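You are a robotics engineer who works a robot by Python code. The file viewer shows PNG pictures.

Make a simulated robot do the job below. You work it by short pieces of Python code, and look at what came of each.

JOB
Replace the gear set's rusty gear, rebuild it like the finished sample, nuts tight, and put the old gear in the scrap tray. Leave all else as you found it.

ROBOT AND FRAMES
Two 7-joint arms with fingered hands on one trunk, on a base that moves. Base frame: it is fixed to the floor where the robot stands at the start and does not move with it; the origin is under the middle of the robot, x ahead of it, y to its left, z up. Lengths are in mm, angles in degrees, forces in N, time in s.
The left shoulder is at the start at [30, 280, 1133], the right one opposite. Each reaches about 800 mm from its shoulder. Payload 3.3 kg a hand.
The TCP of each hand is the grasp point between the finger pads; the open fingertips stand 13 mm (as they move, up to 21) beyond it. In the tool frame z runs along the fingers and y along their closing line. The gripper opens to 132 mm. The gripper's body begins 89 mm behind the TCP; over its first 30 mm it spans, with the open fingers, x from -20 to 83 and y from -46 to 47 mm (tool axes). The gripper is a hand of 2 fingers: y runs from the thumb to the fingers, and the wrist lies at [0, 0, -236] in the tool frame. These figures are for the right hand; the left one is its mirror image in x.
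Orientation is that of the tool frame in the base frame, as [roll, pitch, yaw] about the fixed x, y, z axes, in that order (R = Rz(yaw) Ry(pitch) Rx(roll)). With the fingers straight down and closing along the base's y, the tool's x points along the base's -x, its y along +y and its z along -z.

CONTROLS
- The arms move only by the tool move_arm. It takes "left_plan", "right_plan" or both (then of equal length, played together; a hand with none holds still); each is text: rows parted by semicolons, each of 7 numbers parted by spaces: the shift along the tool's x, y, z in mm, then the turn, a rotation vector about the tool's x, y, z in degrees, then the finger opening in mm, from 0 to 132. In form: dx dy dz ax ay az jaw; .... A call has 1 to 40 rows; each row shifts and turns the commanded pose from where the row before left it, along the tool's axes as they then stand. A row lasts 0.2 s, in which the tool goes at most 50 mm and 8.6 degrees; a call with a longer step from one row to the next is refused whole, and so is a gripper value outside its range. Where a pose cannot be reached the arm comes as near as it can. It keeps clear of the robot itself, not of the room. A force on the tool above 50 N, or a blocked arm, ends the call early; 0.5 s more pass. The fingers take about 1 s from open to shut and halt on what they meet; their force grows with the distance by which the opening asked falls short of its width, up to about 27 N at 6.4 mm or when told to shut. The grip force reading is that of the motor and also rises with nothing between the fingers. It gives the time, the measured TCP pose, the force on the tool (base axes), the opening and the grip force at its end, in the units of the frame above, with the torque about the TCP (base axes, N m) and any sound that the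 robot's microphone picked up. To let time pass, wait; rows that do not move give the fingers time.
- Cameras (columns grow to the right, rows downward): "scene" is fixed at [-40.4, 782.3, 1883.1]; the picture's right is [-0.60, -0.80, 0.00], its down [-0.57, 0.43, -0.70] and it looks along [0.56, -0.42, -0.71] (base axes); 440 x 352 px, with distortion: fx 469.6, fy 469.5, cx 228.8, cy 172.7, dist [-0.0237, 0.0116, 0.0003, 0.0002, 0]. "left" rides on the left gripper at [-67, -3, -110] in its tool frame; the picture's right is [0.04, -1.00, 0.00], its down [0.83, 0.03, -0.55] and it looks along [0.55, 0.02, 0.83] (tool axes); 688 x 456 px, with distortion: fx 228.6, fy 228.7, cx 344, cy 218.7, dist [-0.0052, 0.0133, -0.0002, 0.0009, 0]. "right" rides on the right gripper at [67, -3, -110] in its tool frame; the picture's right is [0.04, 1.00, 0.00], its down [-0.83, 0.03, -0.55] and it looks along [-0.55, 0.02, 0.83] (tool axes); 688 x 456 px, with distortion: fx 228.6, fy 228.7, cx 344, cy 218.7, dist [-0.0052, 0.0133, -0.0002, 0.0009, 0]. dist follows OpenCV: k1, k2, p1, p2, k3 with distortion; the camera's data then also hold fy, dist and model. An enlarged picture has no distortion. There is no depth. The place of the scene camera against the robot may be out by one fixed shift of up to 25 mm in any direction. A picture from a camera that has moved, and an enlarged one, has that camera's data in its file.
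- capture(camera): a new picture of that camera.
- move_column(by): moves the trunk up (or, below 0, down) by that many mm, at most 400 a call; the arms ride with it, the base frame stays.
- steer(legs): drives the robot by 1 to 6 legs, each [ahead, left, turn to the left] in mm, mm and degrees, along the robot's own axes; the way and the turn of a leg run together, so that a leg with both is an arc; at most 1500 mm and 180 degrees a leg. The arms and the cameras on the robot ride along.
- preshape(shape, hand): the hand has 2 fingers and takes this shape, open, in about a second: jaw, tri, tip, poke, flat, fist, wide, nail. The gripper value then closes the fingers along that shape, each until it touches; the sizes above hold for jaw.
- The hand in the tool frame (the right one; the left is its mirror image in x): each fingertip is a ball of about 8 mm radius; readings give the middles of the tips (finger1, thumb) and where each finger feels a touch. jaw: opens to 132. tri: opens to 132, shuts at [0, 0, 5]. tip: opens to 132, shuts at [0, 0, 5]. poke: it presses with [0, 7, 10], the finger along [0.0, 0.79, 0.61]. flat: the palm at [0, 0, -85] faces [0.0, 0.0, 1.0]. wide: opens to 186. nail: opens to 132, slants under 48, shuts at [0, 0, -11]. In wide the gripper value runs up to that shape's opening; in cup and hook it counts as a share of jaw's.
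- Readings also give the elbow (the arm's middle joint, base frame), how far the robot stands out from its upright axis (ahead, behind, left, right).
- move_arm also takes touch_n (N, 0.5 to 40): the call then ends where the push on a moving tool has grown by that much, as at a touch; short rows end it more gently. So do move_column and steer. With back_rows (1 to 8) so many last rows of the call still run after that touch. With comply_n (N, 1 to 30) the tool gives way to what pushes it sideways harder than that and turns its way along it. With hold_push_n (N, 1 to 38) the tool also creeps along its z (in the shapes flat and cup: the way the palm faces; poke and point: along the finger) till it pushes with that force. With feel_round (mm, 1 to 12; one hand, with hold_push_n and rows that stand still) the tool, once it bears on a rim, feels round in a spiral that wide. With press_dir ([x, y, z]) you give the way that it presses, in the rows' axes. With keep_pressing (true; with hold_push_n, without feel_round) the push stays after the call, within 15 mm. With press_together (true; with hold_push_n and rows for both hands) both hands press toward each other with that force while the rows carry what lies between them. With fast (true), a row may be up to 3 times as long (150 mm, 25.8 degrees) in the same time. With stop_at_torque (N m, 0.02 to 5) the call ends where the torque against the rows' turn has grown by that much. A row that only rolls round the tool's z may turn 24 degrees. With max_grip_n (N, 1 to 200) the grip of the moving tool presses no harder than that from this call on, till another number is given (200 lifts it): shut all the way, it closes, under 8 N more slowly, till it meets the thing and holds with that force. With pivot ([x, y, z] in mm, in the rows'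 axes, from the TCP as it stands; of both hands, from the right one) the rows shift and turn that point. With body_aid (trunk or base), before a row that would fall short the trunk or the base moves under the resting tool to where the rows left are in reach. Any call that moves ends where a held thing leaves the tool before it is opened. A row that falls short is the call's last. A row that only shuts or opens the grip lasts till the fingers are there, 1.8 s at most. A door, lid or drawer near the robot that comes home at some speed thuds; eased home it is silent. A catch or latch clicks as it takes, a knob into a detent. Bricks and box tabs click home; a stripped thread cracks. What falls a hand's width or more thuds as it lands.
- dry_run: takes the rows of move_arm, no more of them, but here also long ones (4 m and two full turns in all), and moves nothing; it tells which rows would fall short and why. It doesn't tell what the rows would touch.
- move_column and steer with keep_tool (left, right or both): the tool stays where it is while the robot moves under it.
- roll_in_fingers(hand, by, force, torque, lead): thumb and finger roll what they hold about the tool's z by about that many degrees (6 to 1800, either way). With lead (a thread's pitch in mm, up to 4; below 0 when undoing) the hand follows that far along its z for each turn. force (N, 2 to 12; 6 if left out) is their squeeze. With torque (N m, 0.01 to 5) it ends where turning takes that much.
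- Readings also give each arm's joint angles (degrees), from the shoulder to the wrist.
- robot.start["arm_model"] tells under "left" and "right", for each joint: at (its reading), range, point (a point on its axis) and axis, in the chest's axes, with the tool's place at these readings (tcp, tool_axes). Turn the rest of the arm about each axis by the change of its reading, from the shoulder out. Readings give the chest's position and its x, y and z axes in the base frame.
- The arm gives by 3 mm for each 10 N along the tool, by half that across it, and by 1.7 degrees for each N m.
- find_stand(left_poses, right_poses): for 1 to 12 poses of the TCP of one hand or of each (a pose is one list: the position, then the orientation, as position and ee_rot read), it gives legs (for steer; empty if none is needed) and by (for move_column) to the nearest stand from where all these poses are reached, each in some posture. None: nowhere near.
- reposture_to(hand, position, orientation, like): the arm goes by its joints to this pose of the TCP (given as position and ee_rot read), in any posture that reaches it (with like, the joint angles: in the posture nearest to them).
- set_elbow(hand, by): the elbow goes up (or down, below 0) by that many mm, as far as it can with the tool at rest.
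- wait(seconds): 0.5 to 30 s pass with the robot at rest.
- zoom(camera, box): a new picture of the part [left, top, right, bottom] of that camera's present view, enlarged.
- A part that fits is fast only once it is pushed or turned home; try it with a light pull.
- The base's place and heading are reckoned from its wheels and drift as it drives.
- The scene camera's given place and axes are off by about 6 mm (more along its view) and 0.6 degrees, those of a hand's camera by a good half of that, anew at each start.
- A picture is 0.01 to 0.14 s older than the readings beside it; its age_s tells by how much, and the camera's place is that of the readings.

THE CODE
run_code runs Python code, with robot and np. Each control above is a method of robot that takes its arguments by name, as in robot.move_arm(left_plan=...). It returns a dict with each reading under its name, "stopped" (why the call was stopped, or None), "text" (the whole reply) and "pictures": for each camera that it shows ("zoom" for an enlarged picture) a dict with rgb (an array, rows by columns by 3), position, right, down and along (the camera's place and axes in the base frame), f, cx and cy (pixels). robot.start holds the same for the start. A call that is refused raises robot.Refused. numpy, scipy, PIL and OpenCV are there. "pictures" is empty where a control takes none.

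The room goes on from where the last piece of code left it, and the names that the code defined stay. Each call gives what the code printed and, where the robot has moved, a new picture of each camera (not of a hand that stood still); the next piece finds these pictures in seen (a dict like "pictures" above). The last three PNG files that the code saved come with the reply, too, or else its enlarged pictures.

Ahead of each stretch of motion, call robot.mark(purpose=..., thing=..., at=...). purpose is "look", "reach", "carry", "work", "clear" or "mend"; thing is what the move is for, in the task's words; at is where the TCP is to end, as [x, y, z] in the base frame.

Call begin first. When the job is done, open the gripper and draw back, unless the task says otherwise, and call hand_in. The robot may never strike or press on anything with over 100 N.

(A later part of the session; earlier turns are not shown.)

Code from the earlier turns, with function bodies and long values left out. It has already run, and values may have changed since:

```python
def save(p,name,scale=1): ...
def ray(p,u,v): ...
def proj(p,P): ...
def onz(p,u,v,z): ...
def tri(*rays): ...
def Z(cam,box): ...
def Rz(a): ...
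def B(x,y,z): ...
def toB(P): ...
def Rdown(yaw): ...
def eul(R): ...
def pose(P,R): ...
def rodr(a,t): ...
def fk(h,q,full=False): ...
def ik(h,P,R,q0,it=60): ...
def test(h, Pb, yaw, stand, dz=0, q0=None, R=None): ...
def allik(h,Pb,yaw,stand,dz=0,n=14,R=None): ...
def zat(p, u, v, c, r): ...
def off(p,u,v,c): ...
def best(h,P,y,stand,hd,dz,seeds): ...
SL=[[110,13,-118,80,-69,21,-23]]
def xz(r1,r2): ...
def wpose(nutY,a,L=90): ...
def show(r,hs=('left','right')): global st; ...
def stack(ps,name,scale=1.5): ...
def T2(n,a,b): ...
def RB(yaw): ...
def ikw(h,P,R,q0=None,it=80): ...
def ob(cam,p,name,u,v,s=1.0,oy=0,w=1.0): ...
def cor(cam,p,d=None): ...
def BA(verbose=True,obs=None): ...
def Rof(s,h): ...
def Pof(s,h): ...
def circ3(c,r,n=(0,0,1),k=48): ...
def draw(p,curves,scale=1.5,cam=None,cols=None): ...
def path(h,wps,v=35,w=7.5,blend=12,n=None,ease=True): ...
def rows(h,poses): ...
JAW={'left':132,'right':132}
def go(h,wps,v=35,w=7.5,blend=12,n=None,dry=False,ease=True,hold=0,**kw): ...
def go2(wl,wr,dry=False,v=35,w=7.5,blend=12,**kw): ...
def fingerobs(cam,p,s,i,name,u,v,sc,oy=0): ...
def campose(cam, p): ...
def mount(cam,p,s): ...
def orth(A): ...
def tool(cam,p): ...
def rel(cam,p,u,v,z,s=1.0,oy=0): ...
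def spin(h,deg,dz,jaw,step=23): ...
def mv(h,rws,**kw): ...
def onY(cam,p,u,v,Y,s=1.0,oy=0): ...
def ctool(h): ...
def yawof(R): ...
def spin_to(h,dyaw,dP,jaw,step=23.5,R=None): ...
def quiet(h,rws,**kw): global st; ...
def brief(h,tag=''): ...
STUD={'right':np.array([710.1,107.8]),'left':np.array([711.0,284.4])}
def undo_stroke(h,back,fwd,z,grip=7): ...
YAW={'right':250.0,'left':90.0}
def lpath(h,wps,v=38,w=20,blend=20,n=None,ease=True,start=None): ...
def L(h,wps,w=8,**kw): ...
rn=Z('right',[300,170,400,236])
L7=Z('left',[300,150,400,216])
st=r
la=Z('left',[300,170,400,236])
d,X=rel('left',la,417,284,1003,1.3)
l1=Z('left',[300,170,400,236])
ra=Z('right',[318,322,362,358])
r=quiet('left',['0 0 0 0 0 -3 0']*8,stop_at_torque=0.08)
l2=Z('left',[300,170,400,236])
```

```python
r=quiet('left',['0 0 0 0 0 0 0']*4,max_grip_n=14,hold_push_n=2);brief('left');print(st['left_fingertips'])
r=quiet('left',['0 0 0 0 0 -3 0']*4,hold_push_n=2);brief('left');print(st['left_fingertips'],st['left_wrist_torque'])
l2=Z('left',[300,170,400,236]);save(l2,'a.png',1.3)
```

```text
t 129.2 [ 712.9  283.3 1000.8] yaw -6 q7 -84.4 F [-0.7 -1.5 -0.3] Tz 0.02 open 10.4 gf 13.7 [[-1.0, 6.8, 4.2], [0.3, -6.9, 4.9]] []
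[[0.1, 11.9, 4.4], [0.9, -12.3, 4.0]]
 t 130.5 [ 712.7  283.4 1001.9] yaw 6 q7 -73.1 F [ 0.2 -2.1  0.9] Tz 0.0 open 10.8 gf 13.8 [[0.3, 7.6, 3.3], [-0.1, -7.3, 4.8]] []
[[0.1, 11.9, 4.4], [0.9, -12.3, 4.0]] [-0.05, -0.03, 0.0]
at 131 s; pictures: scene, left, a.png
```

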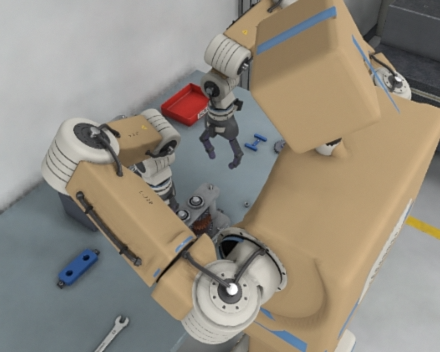

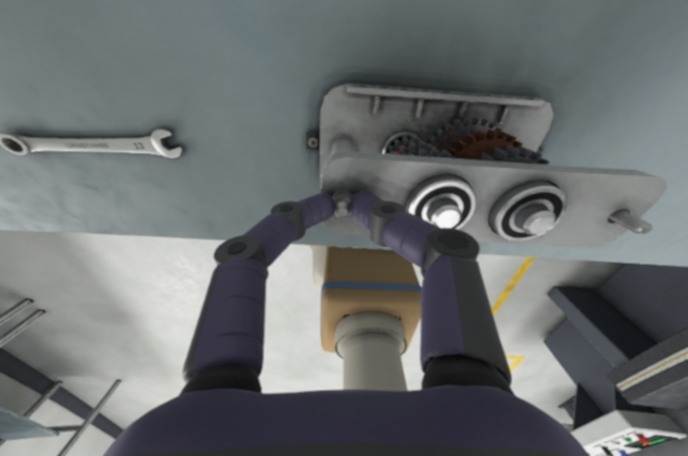

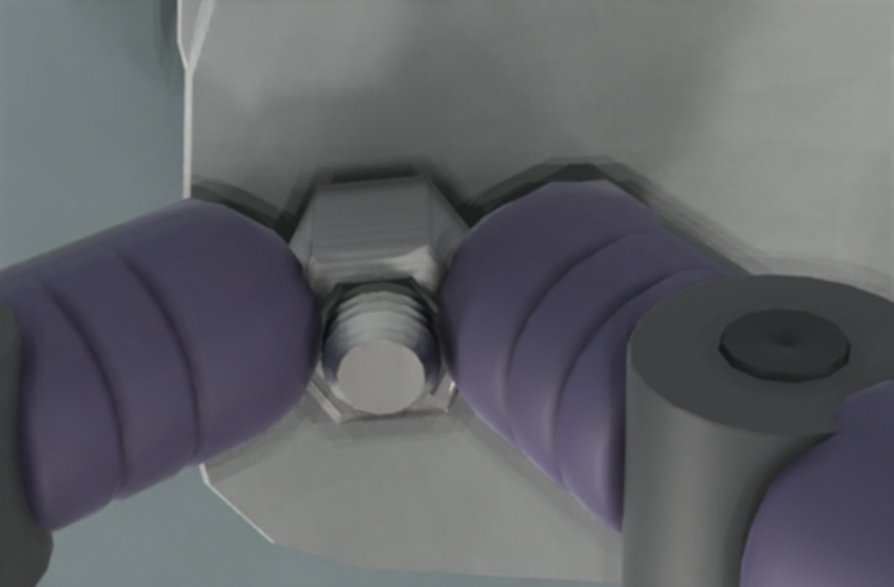

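```python
print(rel('left',l2,381,378,1003,1.3))
STUD['left']=np.array([712.2,283.3])
r=quiet('left',spin_to('left',236,[0,0,0.9],0),max_grip_n=8);brief('left')
ims=[];top=999.0
for k in range(4):
    ok=undo_stroke('left',320,320,max(1002.6,top+1.5),grip=8);top+=1.1
    ims.append(Z('right',[318,322,362,358]))
    if not ok: break
save(np.vstack([np.hstack([p['rgb'] for p in ims[i:i+2]]) for i in (0,2)]) if len(ims)==4 else ims[-1]['rgb'],'a.png')
l2=Z('left',[300,170,400,236]);save(l2,'b.png')
```

```text
(array([ 0.9,  0.5, -1.1]), array([ 711.8,  283.8, 1003. ]))
 t 133.2 [ 711.6  283.5 1003.4] yaw -118 q7 158.8 F [-2.8  1.   0.3] Tz -0.01 open 10.4 gf 8.2 [[-0.5, 6.1, 3.8], [-0.4, -6.5, 5.0]] []
 wound t 137.3 [ 711.6  284.  1001.9] yaw -78 q7 -151.3 F [ 0.3 -0.8  2.2] Tz 0.02 open 22.7 gf 0.1 [[-2.2, 16.4, 13.6], [-2.4, -21.1, 14.5]] []
 turned t 141.4 [ 713.   281.9 1002.4] yaw -118 q7 159.0 F [0.4 1.3 1.1] Tz 0.02 open 12.9 gf 7.3 [[0.4, 5.1, 4.0], [0.4, -8.3, 4.1]] []
 wound t 145.4 [ 712.9  283.9 1002.1] yaw -78 q7 -151.6 F [-0.1 -0.1 -1.3] Tz 0.01 open 22.5 gf 0.0 None []
 turned t 149.6 [ 712.2  282.9 1006.2] yaw -118 q7 159.3 F [-0.3 -2.9 -1.9] Tz 0.01 open 13.0 gf 8.7 [[-0.3, 6.2, 5.1], [-0.5, -7.0, 5.3]] []
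 wound t 153.7 [ 712.5  283.7 1001.6] yaw -78 q7 -151.1 F [ 1.2 -0.4  2. ] Tz 0.02 open 20.6 gf 0.1 [None, [-3.2, -21.2, 13.0]] []
 turned t 157.6 [ 711.6  282.3 1004.2] yaw -118 q7 158.4 F [-1.5 -2.7  0.1] Tz -0.02 open 11.6 gf 7.6 [[0.2, 6.7, 3.3], [0.0, -5.4, 4.1]] []
 wound t 161.8 [ 711.8  284.8 1004. ] yaw -78 q7 -150.9 F [-0.  -1.1 -0.2] Tz -0.02 open 20.8 gf 0.1 None []
 turned t 165.5 [ 711.9  283.  1005. ] yaw -118 q7 158.0 F [-2.1 -1.4 -0.5] Tz -0.01 open 9.9 gf 8.1 [[0.7, 5.5, 5.1], [-0.2, -7.8, 3.1]] []
at 166 s; pictures: scene, left, a.png, b.png
```

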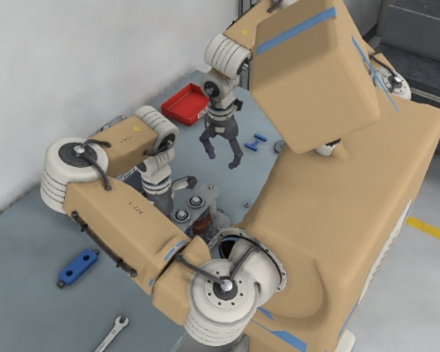

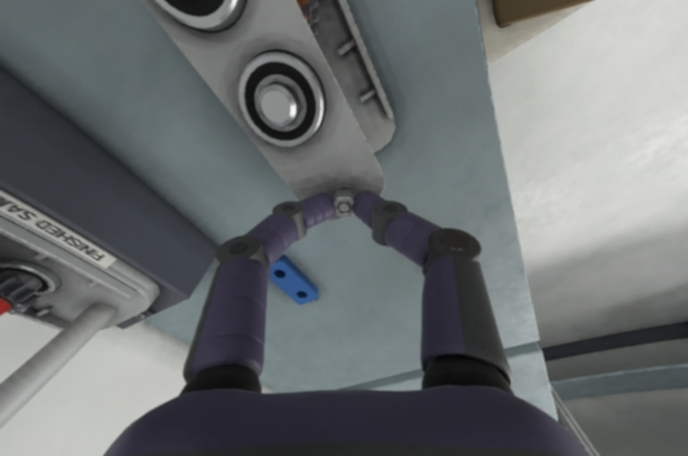

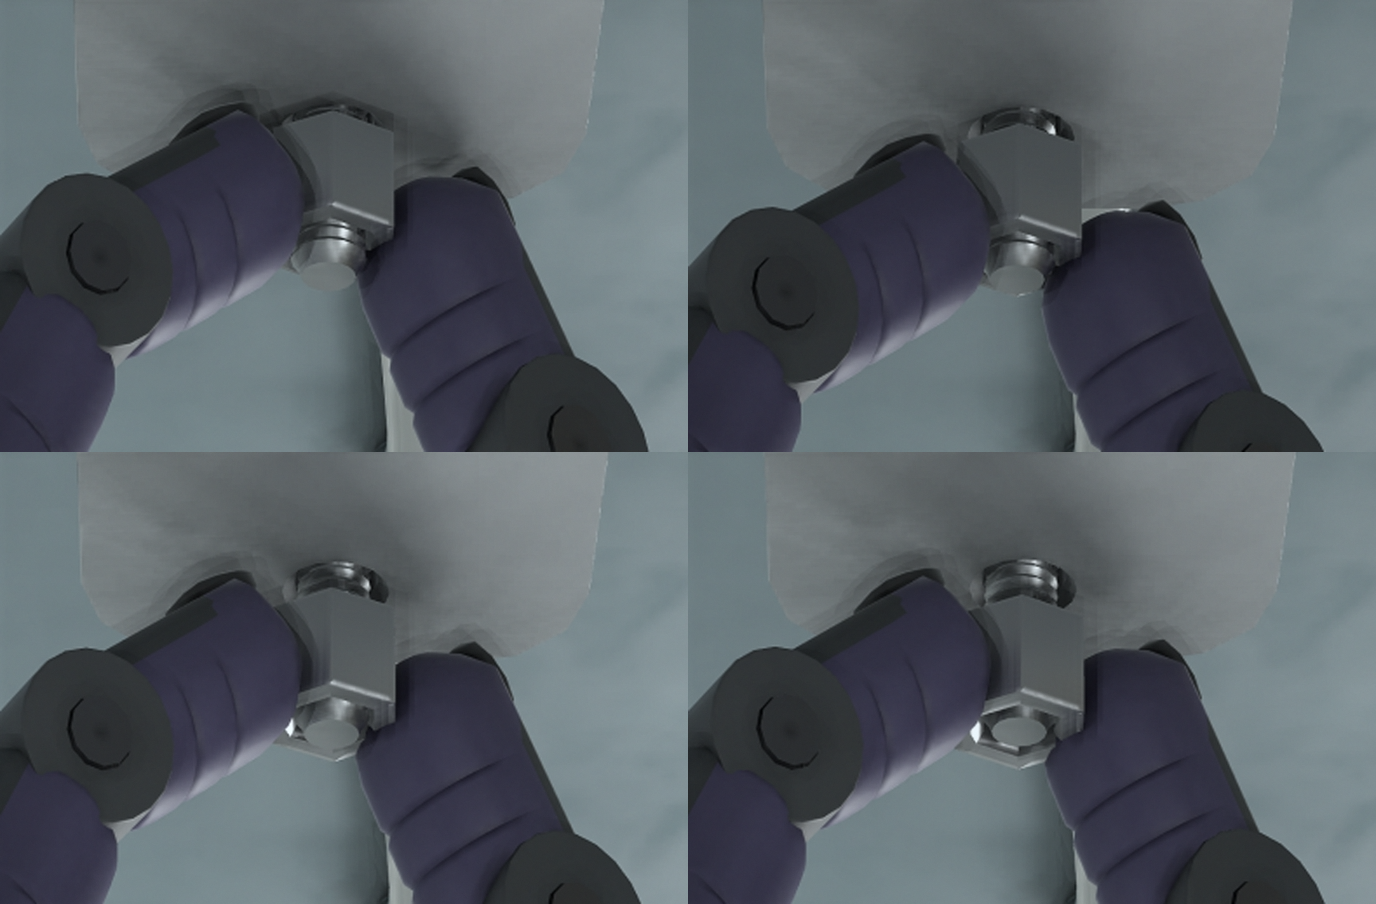

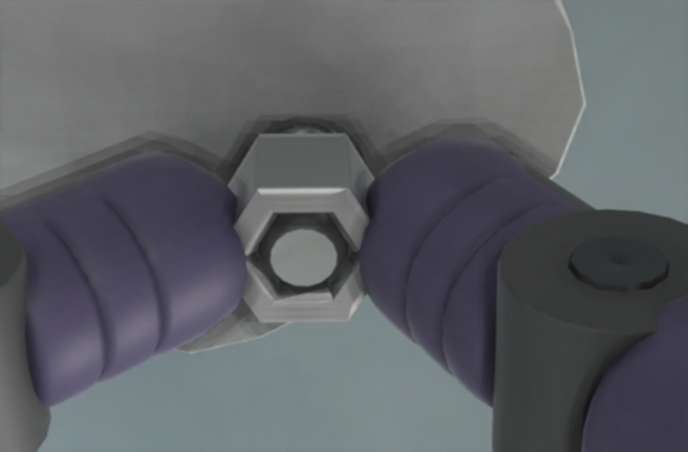

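```python
r=quiet('left',['0 0 -1.5 0 0 0 0']*3,touch_n=2.5);brief('left')
ra=Z('right',[318,322,362,358]);save(ra,'a.png')
```

```text
STOP stopped in row 3 (left hand): the force on the tool changed by as much as was asked; the commanded pose now lies on the row's line, as far along as the tool got
 t 166.7 [ 713.1  282.2 1006.2] yaw -118 q7 157.8 F [-0.4 -0.2 -0.6] Tz 0.0 open 9.9 gf 7.8 [[0.1, 5.2, 5.1], [-0.4, -7.4, 4.9]] []
at 167 s; pictures: scene, a.png
```

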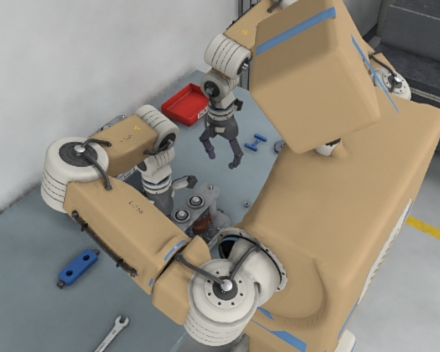

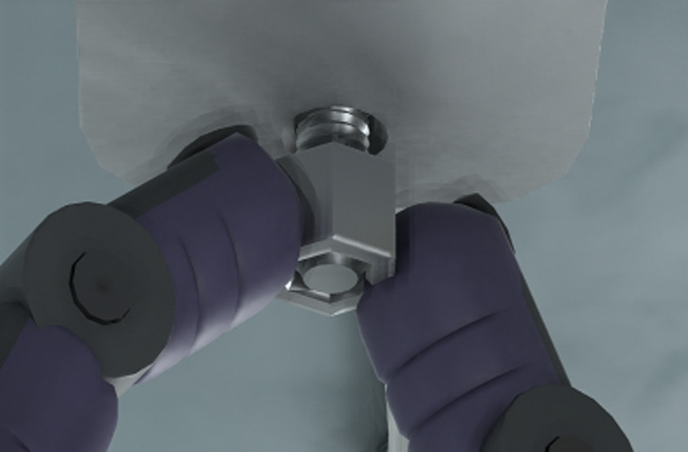

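```python
ok=undo_stroke('left',325,325,1005.0,grip=8)
r1=Z('right',[318,322,362,358])
r=quiet('left',['0 0 -1.5 0 0 0 0']*3,touch_n=2.5);brief('left')
ra=Z('right',[318,322,362,358]);stack([r1,ra],'a.png',1)
```

```text
wound t 170.8 [ 711.5  283.9 1004.2] yaw -83 q7 -155.7 F [ 0.2 -0.8  0.1] Tz 0.03 open 20.3 gf 0.1 None []
 turned t 175.1 [ 711.9  283.3 1005.6] yaw -118 q7 158.1 F [-1.5 -1.3  0.2] Tz -0.02 open 11.5 gf 3.8 [[-0.4, 6.1, 3.7], [0.1, -6.9, 4.0]] []
 t 176.0 [ 713.6  282.8 1009.6] yaw -118 q7 158.0 F [-0.4 -0.1  0. ] Tz 0.0 open 10.9 gf 3.3 [[-0.3, 5.1, 4.5], [-0.1, -6.4, 5.4]] []
at 176 s; pictures: scene, left, a.png
```

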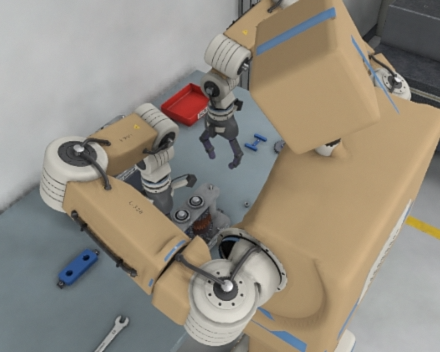

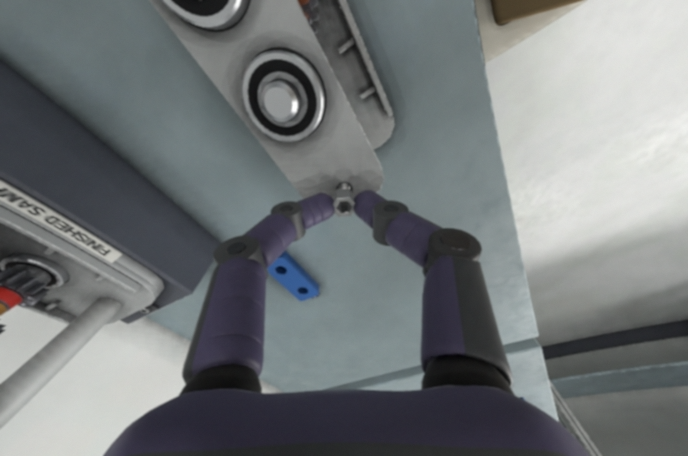

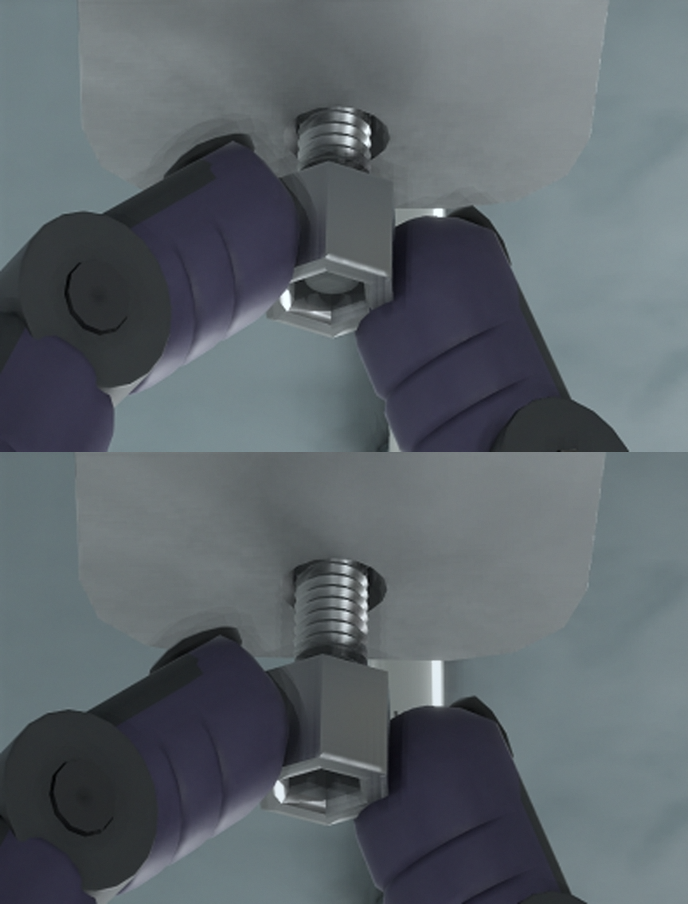

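```python
YAW['left']=242
print(best('left',(660,395,873),165,(369,214),0,175,SL))
robot.mark(purpose='carry',thing='left nut',at=B(660,395,874).tolist())
r=L('left',[(None,None,1030,None,0),(690,345,1028,220,0),(660,395,960,190,0),(660,395,884,165,0)],v=[15,38,38,38],blend=25)
r=L('left',[(660,395,868,165,0)],v=4,ease=False,touch_n=2.5)
la=Z('left',[300,170,400,236]);save(la,'a.png')
```

```text
(np.float64(16.84060324749214), array([  85.1,   22. , -114.4,  112.8,  -67.2,  -16.7,   73.9]))
 t 179.6 [657.2 396.4 886.1] yaw 165 q7 79.5 F [ 0.1 -0.7  0.6] Tz 0.05 open 10.0 gf 3.3 [[0.2, 6.0, 4.8], [-0.4, -7.2, 5.2]] []
STOP stopped in row 5 (left hand): the force on the tool changed by as much as was asked; the commanded pose now lies on the row's line, as far along as the tool got
 t 181.2 [660.2 394.9 874.5] yaw 165 q7 78.0 F [0.4 0.5 2.6] Tz -0.01 open 10.6 gf 4.8 [[-0.1, 5.9, 4.6], [-0.8, -10.0, 8.5]] []
at 181 s; pictures: scene, left, a.png
```

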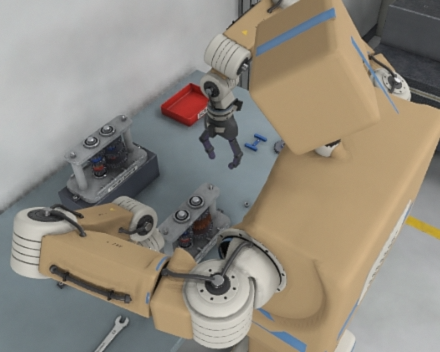

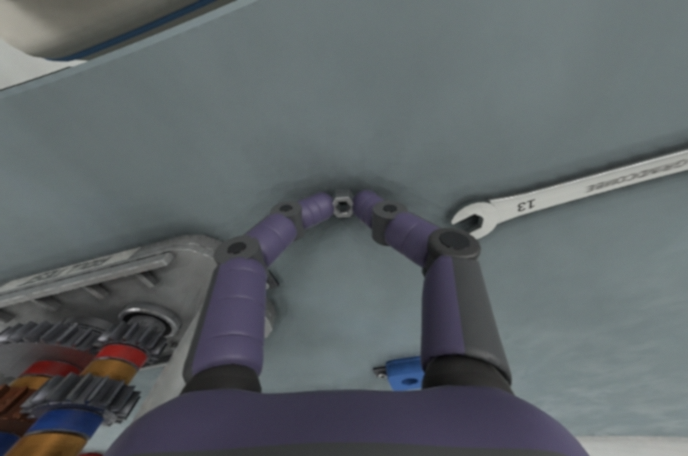

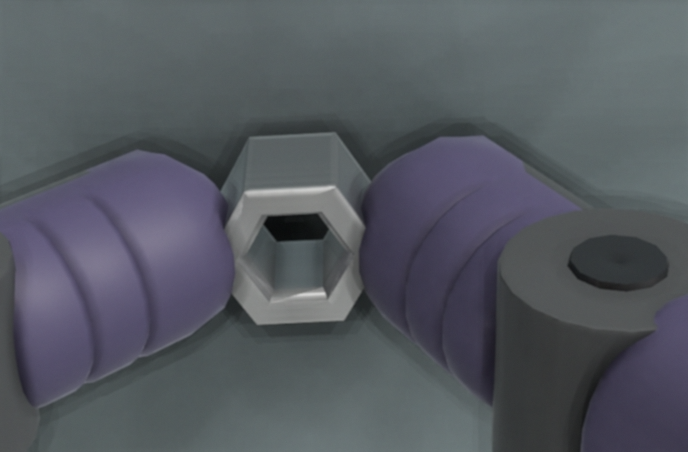

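```python
robot.mark(purpose='clear',thing='left nut',at=B(660,395,920).tolist())
r=quiet('left',['0 0 -0.7 0 0 0 24'])
ln=Z('left',[300,170,400,236])
robot.mark(purpose='reach',thing='top plate',at=B(710,195.5,988).tolist())
r=L('left',[(None,None,920,None,24),(680,380,1030,130,60),(710,280,1045,100,90),(710,196,1035,90,100)],v=[25,38,38,30],blend=30)
st=robot.preshape(shape='jaw',hand='left');JAW['left']=132
L8=Z('left',[280,110,410,330]);save(L8,'b.png',2);save(ln,'a.png')
R8=Z('right',[290,195,400,350]);save(R8,'c.png',2)
```

```text
t 186.6 [ 705.8  198.8 1031.5] yaw 90 q7 7.0 F [-0.8 -0.4  0.2] Tz 0.02 open 100.6 gf 0.0 None []
at 188 s; pictures: scene, left, b.png, a.png, c.png
```

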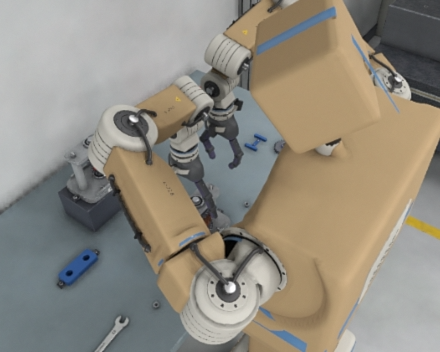

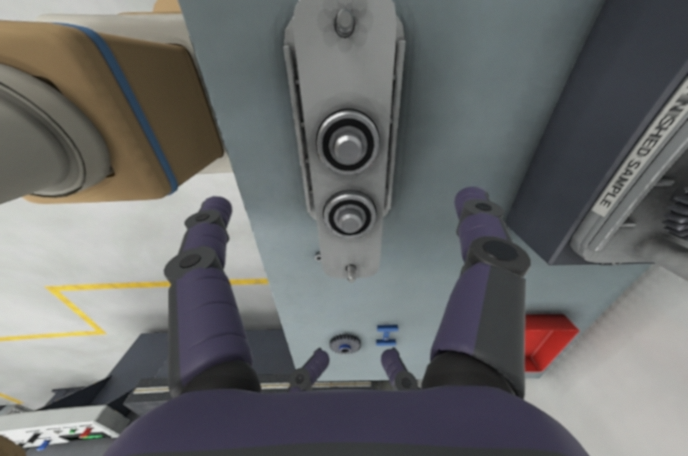

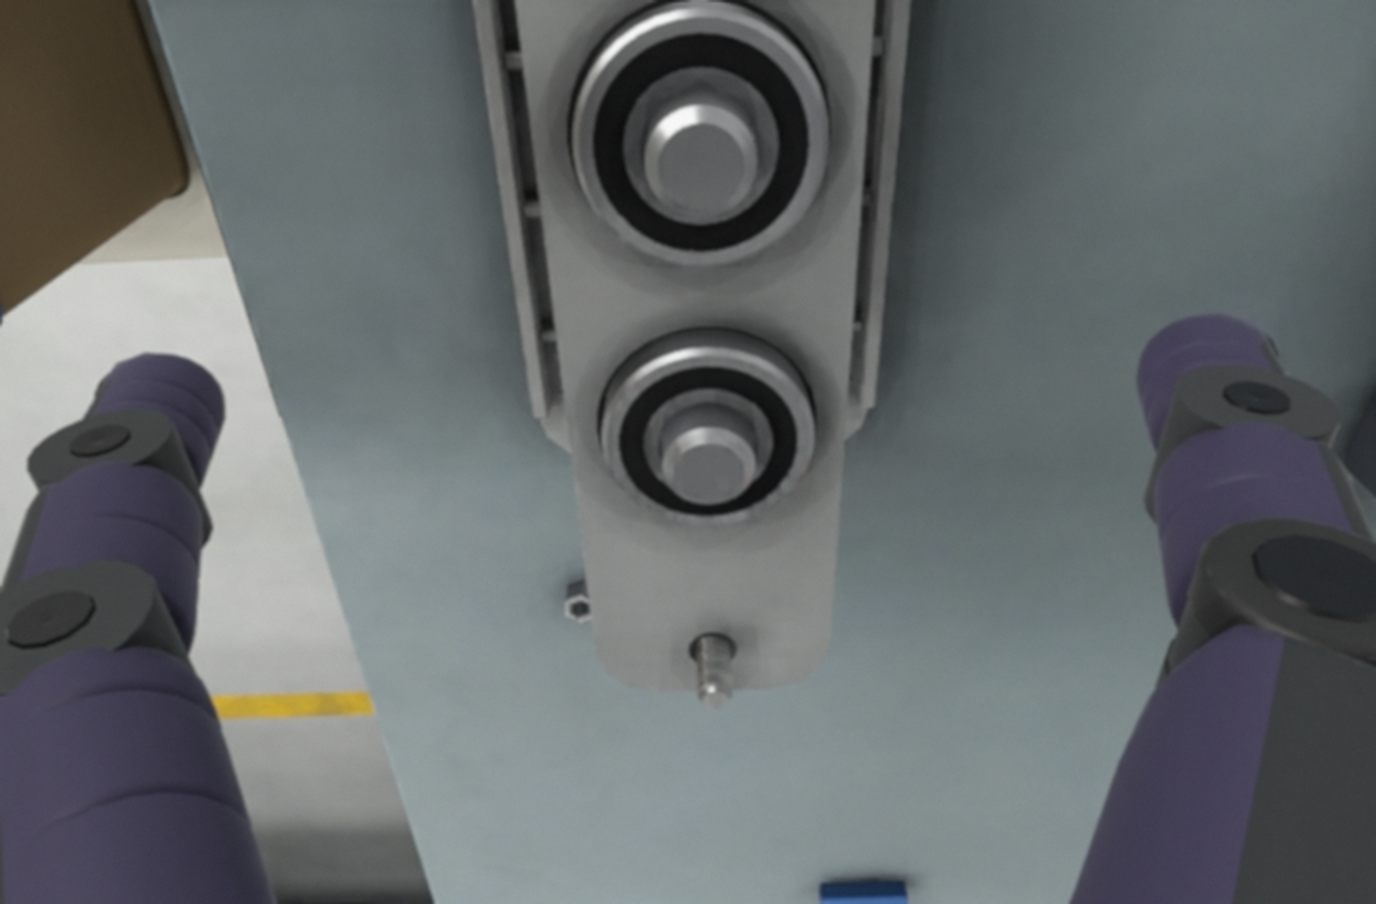

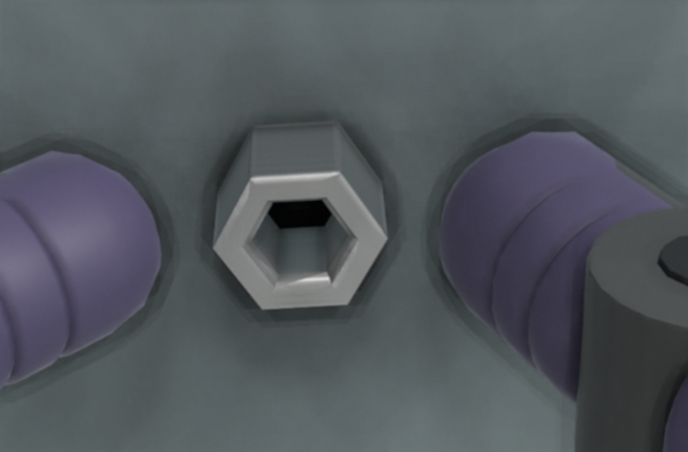

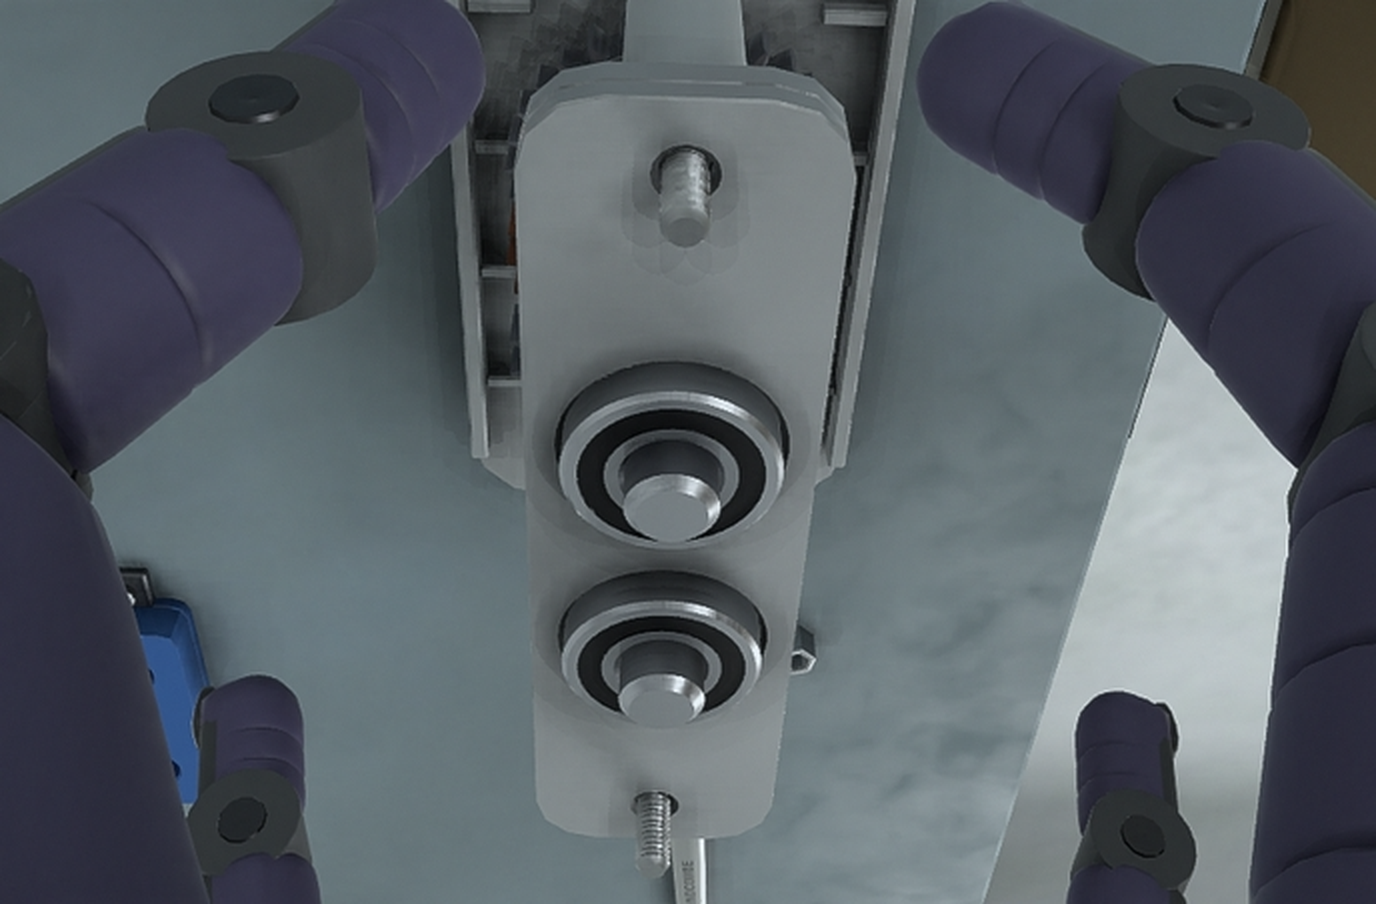

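```python
NUTL_PARK=rel('left',ln,301,241,870)[1];print(NUTL_PARK)
a=rel('left',L8,701,161,1004,2);b=rel('left',L8,710,470,1004,2);print(a,b)
for u,v in ((546,290),(858,290),(520,60),(870,60),(590,600),(835,600)): print(rel('left',L8,u,v,988,2))
print(rel('right',R8,671,516,1004,2),rel('right',R8,661,707,1004,2))
P,R=tool('left',L8);print(toB(P),yawof(R),st['left_joint angles'])
```

```text
[661.2 394.3 870. ]
(array([-26.2,  -3.9,  27.6]), array([ 709.8,  225.1, 1004. ])) (array([29.2, -3.8, 27.1]), array([ 709.7,  169.7, 1004. ]))
(array([ 0.3, 24.2, 43.3]), array([681.7, 198.7, 988. ]))
(array([  2.6, -31.2,  43.4]), array([737.1, 196.4, 988. ]))
(array([-38.2,  23.6,  43.7]), array([682.4, 237.2, 988. ]))
(array([-36. , -30.7,  43.8]), array([736.7, 234.9, 988. ]))
(array([74.1, 23.4, 42.6]), array([682.4, 125. , 988. ]))
(array([ 76.4, -30.6,  42.7]), array([736.5, 122.6, 988. ]))
(array([-112.3,    0.4,   45.4]), array([ 709.7,  167.6, 1004. ])) (array([-166.8,    0.3,   45.2]), array([ 710. ,  222.1, 1004. ]))
[ 705.8  198.6 1031.3] 89.94352097006204 [109.2, -15.6, -106.3, 81.1, -71.9, 20.9, 6.9]
at 188 s; pictures: none, as the robot has not moved
```

```python
r=L('left',[(709.0,197.0,1010,90,80),(709.0,197.0,987,90,64)],v=12,blend=0,post=['0 0 0 0 0 0 64'])
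print(st['left_fingertips'])
L9=Z('left',[260,130,430,300]);save(L9,'a.png',2);R9=Z('right',[290,260,400,345]);save(R9,'b.png',2)
```

```text
t 189.4 [711.7 194.8 987.4] yaw 90 q7 3.6 F [-0.2 -0.3  0.3] Tz 0.0 open 66.9 gf 0.1 None []
[[-0.8, 36.7, 5.1], [0.3, -45.6, 4.4]]
at 189 s; pictures: scene, left, a.png, b.png
```

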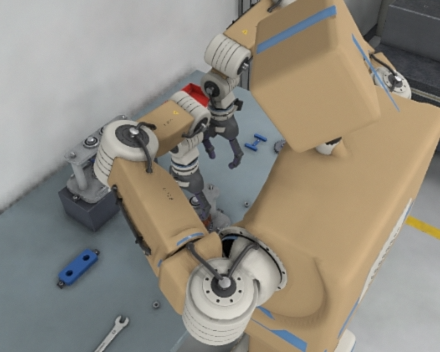

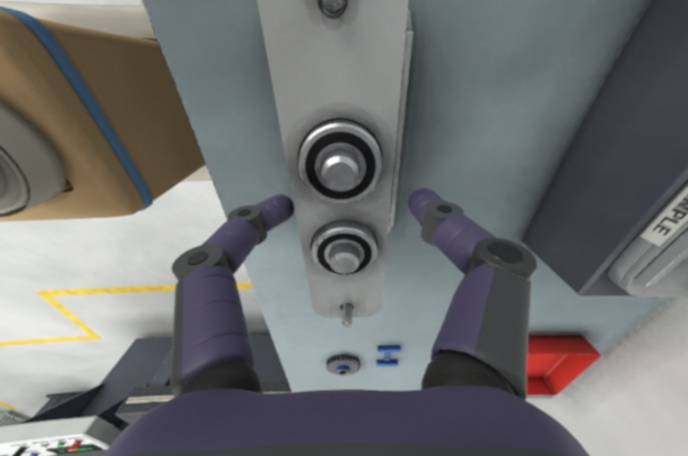

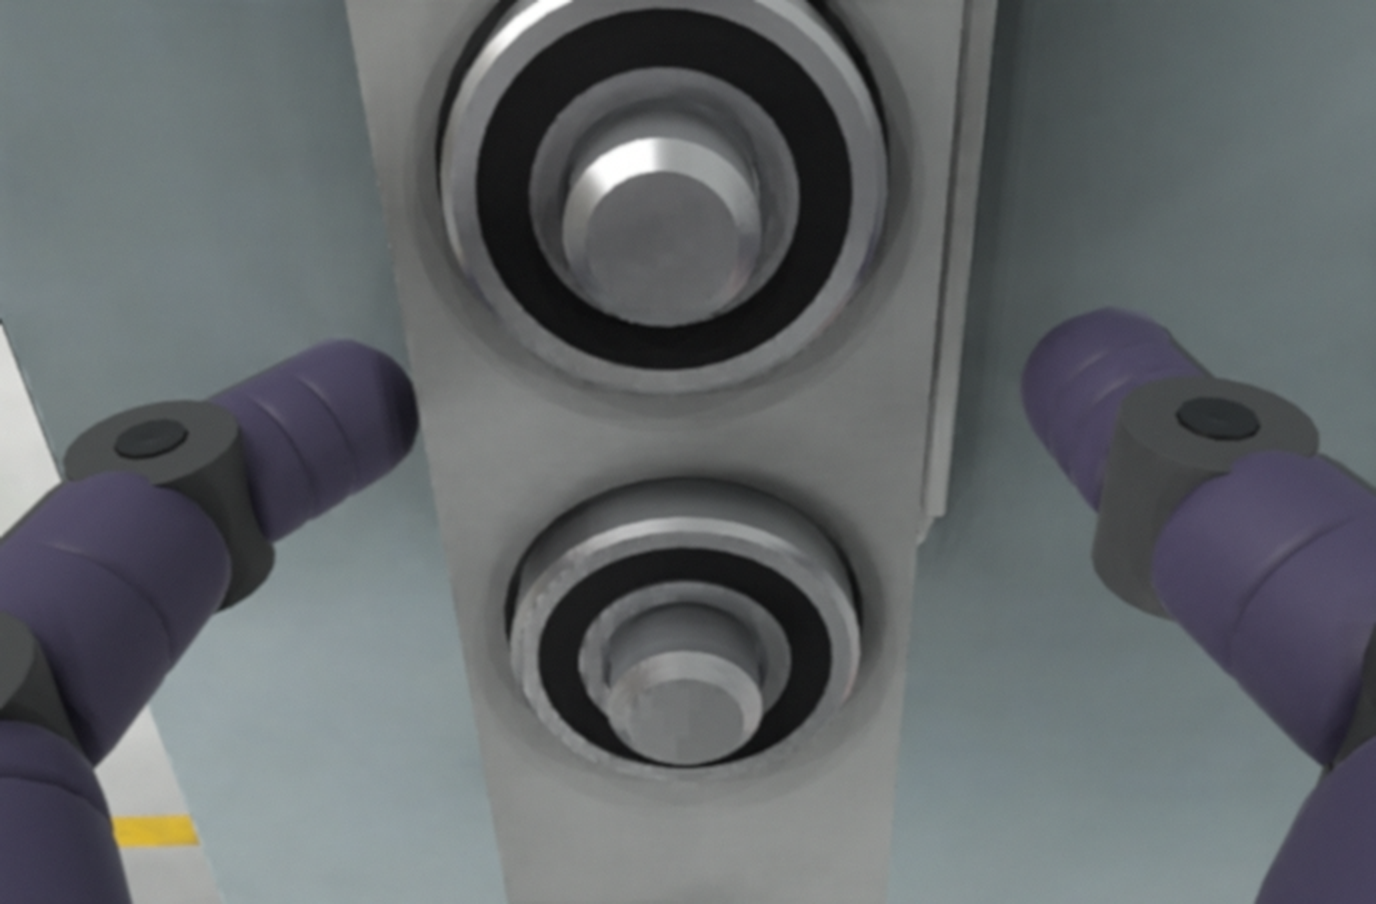

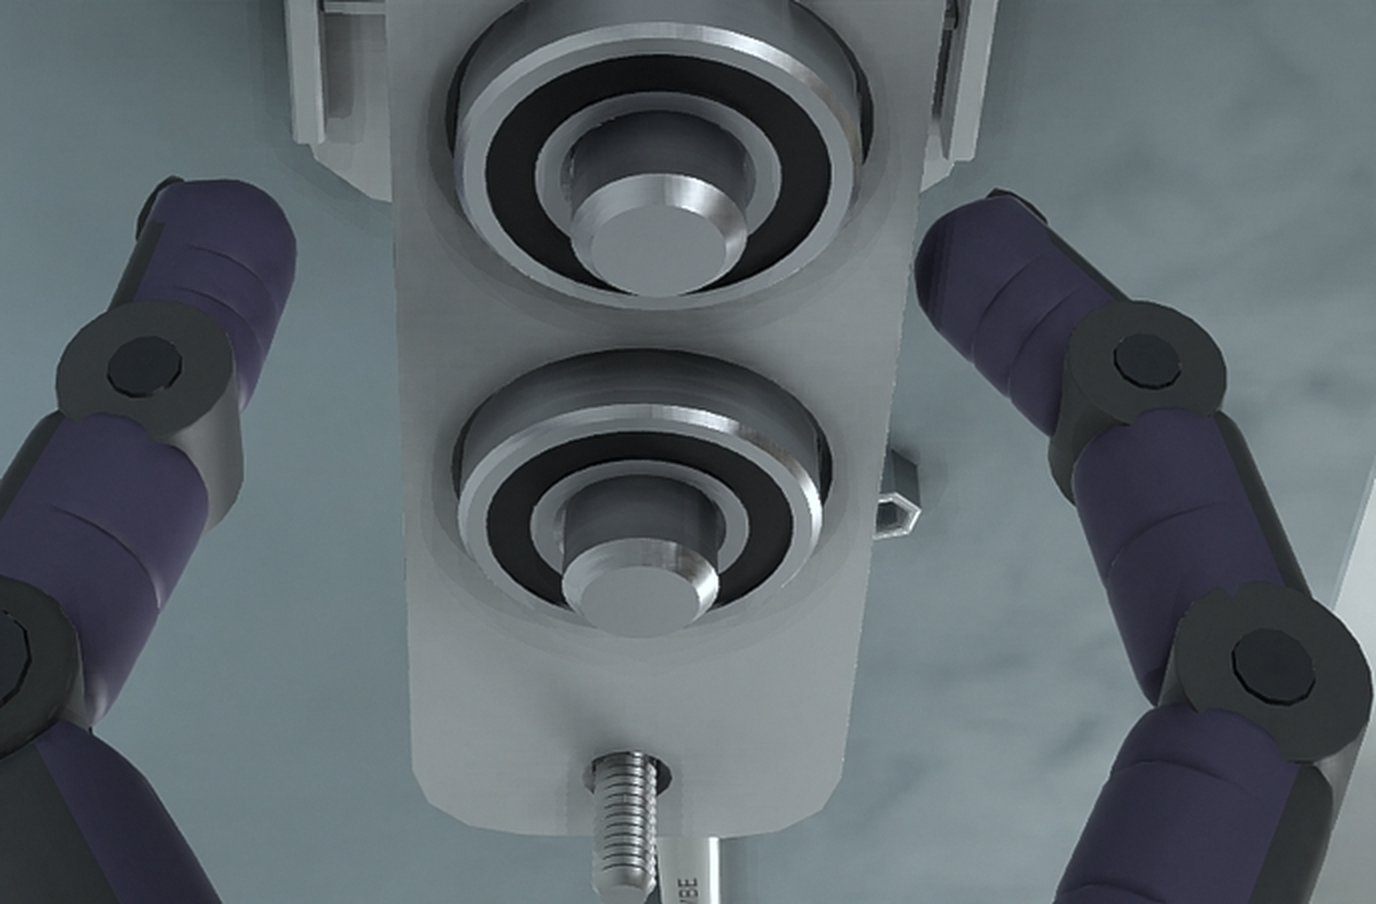

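```python
a=rel('left',L9,660,247,1004,2);b=rel('left',L9,686,722,1004,2);print(a,b)
m=(a[0]+b[0])/2;print(m)
r=quiet('left',['%.1f %.1f 0 0 0 0 60'%(m[0],m[1]+0.6),'0 0 0 0 0 0 0'],max_grip_n=20);brief('left');print(st['left_fingertips'])
r=show(robot.wait(seconds=1.0),['left']);print(st['left_fingertips'])
L9=Z('left',[260,130,430,300]);save(L9,'a.png',2);R9=Z('right',[290,260,400,345]);save(R9,'b.png',2)
```

```text
(array([-27.6,   0.5, -16.3]), array([ 711.2,  222.2, 1004. ])) (array([ 27.1,   0.5, -16.9]), array([ 711.1,  167.4, 1004. ]))
[ -0.2   0.5 -16.6]
 t 190.7 [710.6 195.1 986.5] yaw 90 q7 3.7 F [ 0.  -0.3 -0.6] Tz -0.01 open 48.4 gf 19.9 [[0.1, 27.7, 5.4], [-0.2, -27.8, 4.4]] []
[[0.1, 31.9, 4.8], [-0.1, -33.6, 4.8]]
stopped: None t 191.8
left B [709.5 193.8 986.5] yaw 89.9 z [0.2 0.4] F [-0.  -0.7 -0.3] T [19. 26. 30.] open 47.8 gf 20.2 q [ 101.  -17. -108.   77.  -72.   14.    4.]
  + left_mean force [0.47, 0.04, 0.07]
  + left_touch [[-0.2, 27.5, 4.7], [0.1, -27.0, 3.8]]
  + right_mean force [0.28, 0.11, -0.12]
[[0.1, 31.9, 4.8], [-0.2, -32.1, 3.6]]
at 192 s; pictures: scene, left, a.png, b.png
```

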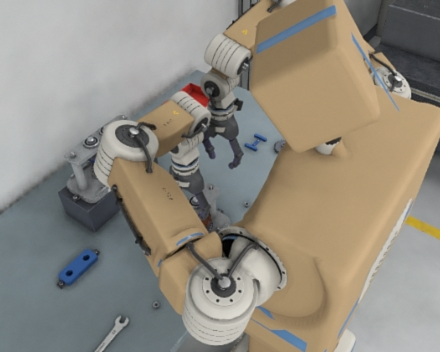

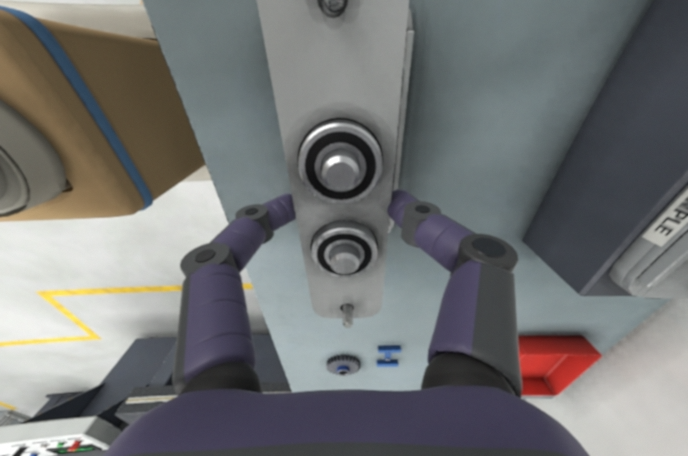

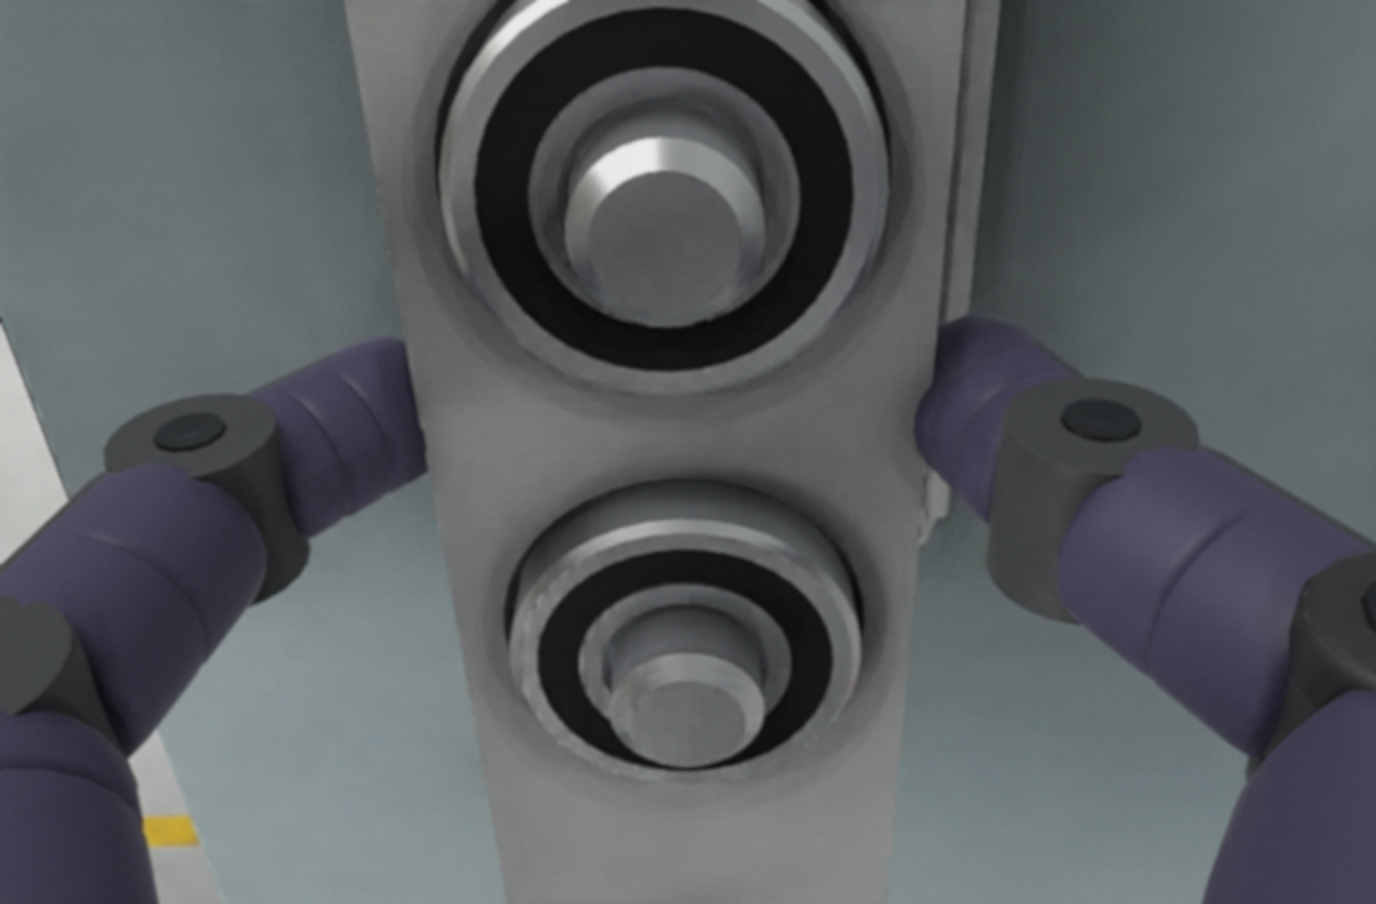

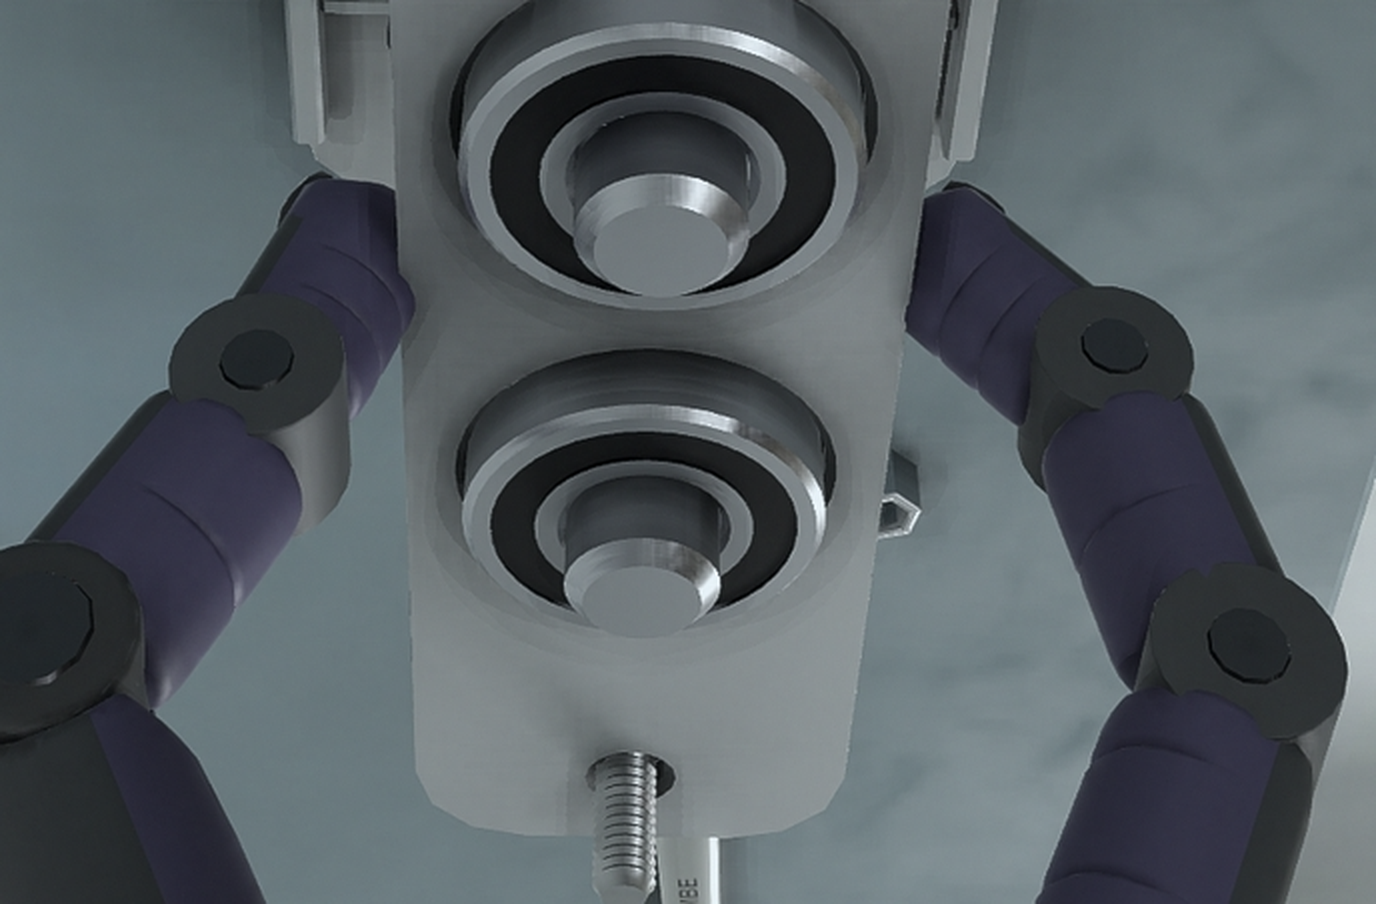

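```python
PLATE_L=robot.capture(camera='left')['pictures']['left'];PLATE_Lz=L9;PLATE_ST=st
robot.mark(purpose='carry',thing='top plate',at=B(710,195,1030).tolist())
r=quiet('left',['0 0 -2 0 0 0 0']+['0 0 -3 0 0 0 0']*3,touch_n=10);brief('left');print(st['left_wrist_torque'])
La=Z('left',[260,130,430,300]);save(La,'a.png',1.5);Ra=Z('right',[280,195,410,360]);save(Ra,'b.png',2)
```

```text
t 193.0 [710.6 194.6 999.3] yaw 90 q7 5.0 F [ 1.3 -0.9 -4.6] Tz 0.03 open 47.8 gf 20.1 [[0.0, 26.6, 5.4], [0.3, -26.7, 5.0]] []
[0.0, 0.04, 0.03]
at 193 s; pictures: scene, left, a.png, b.png
```

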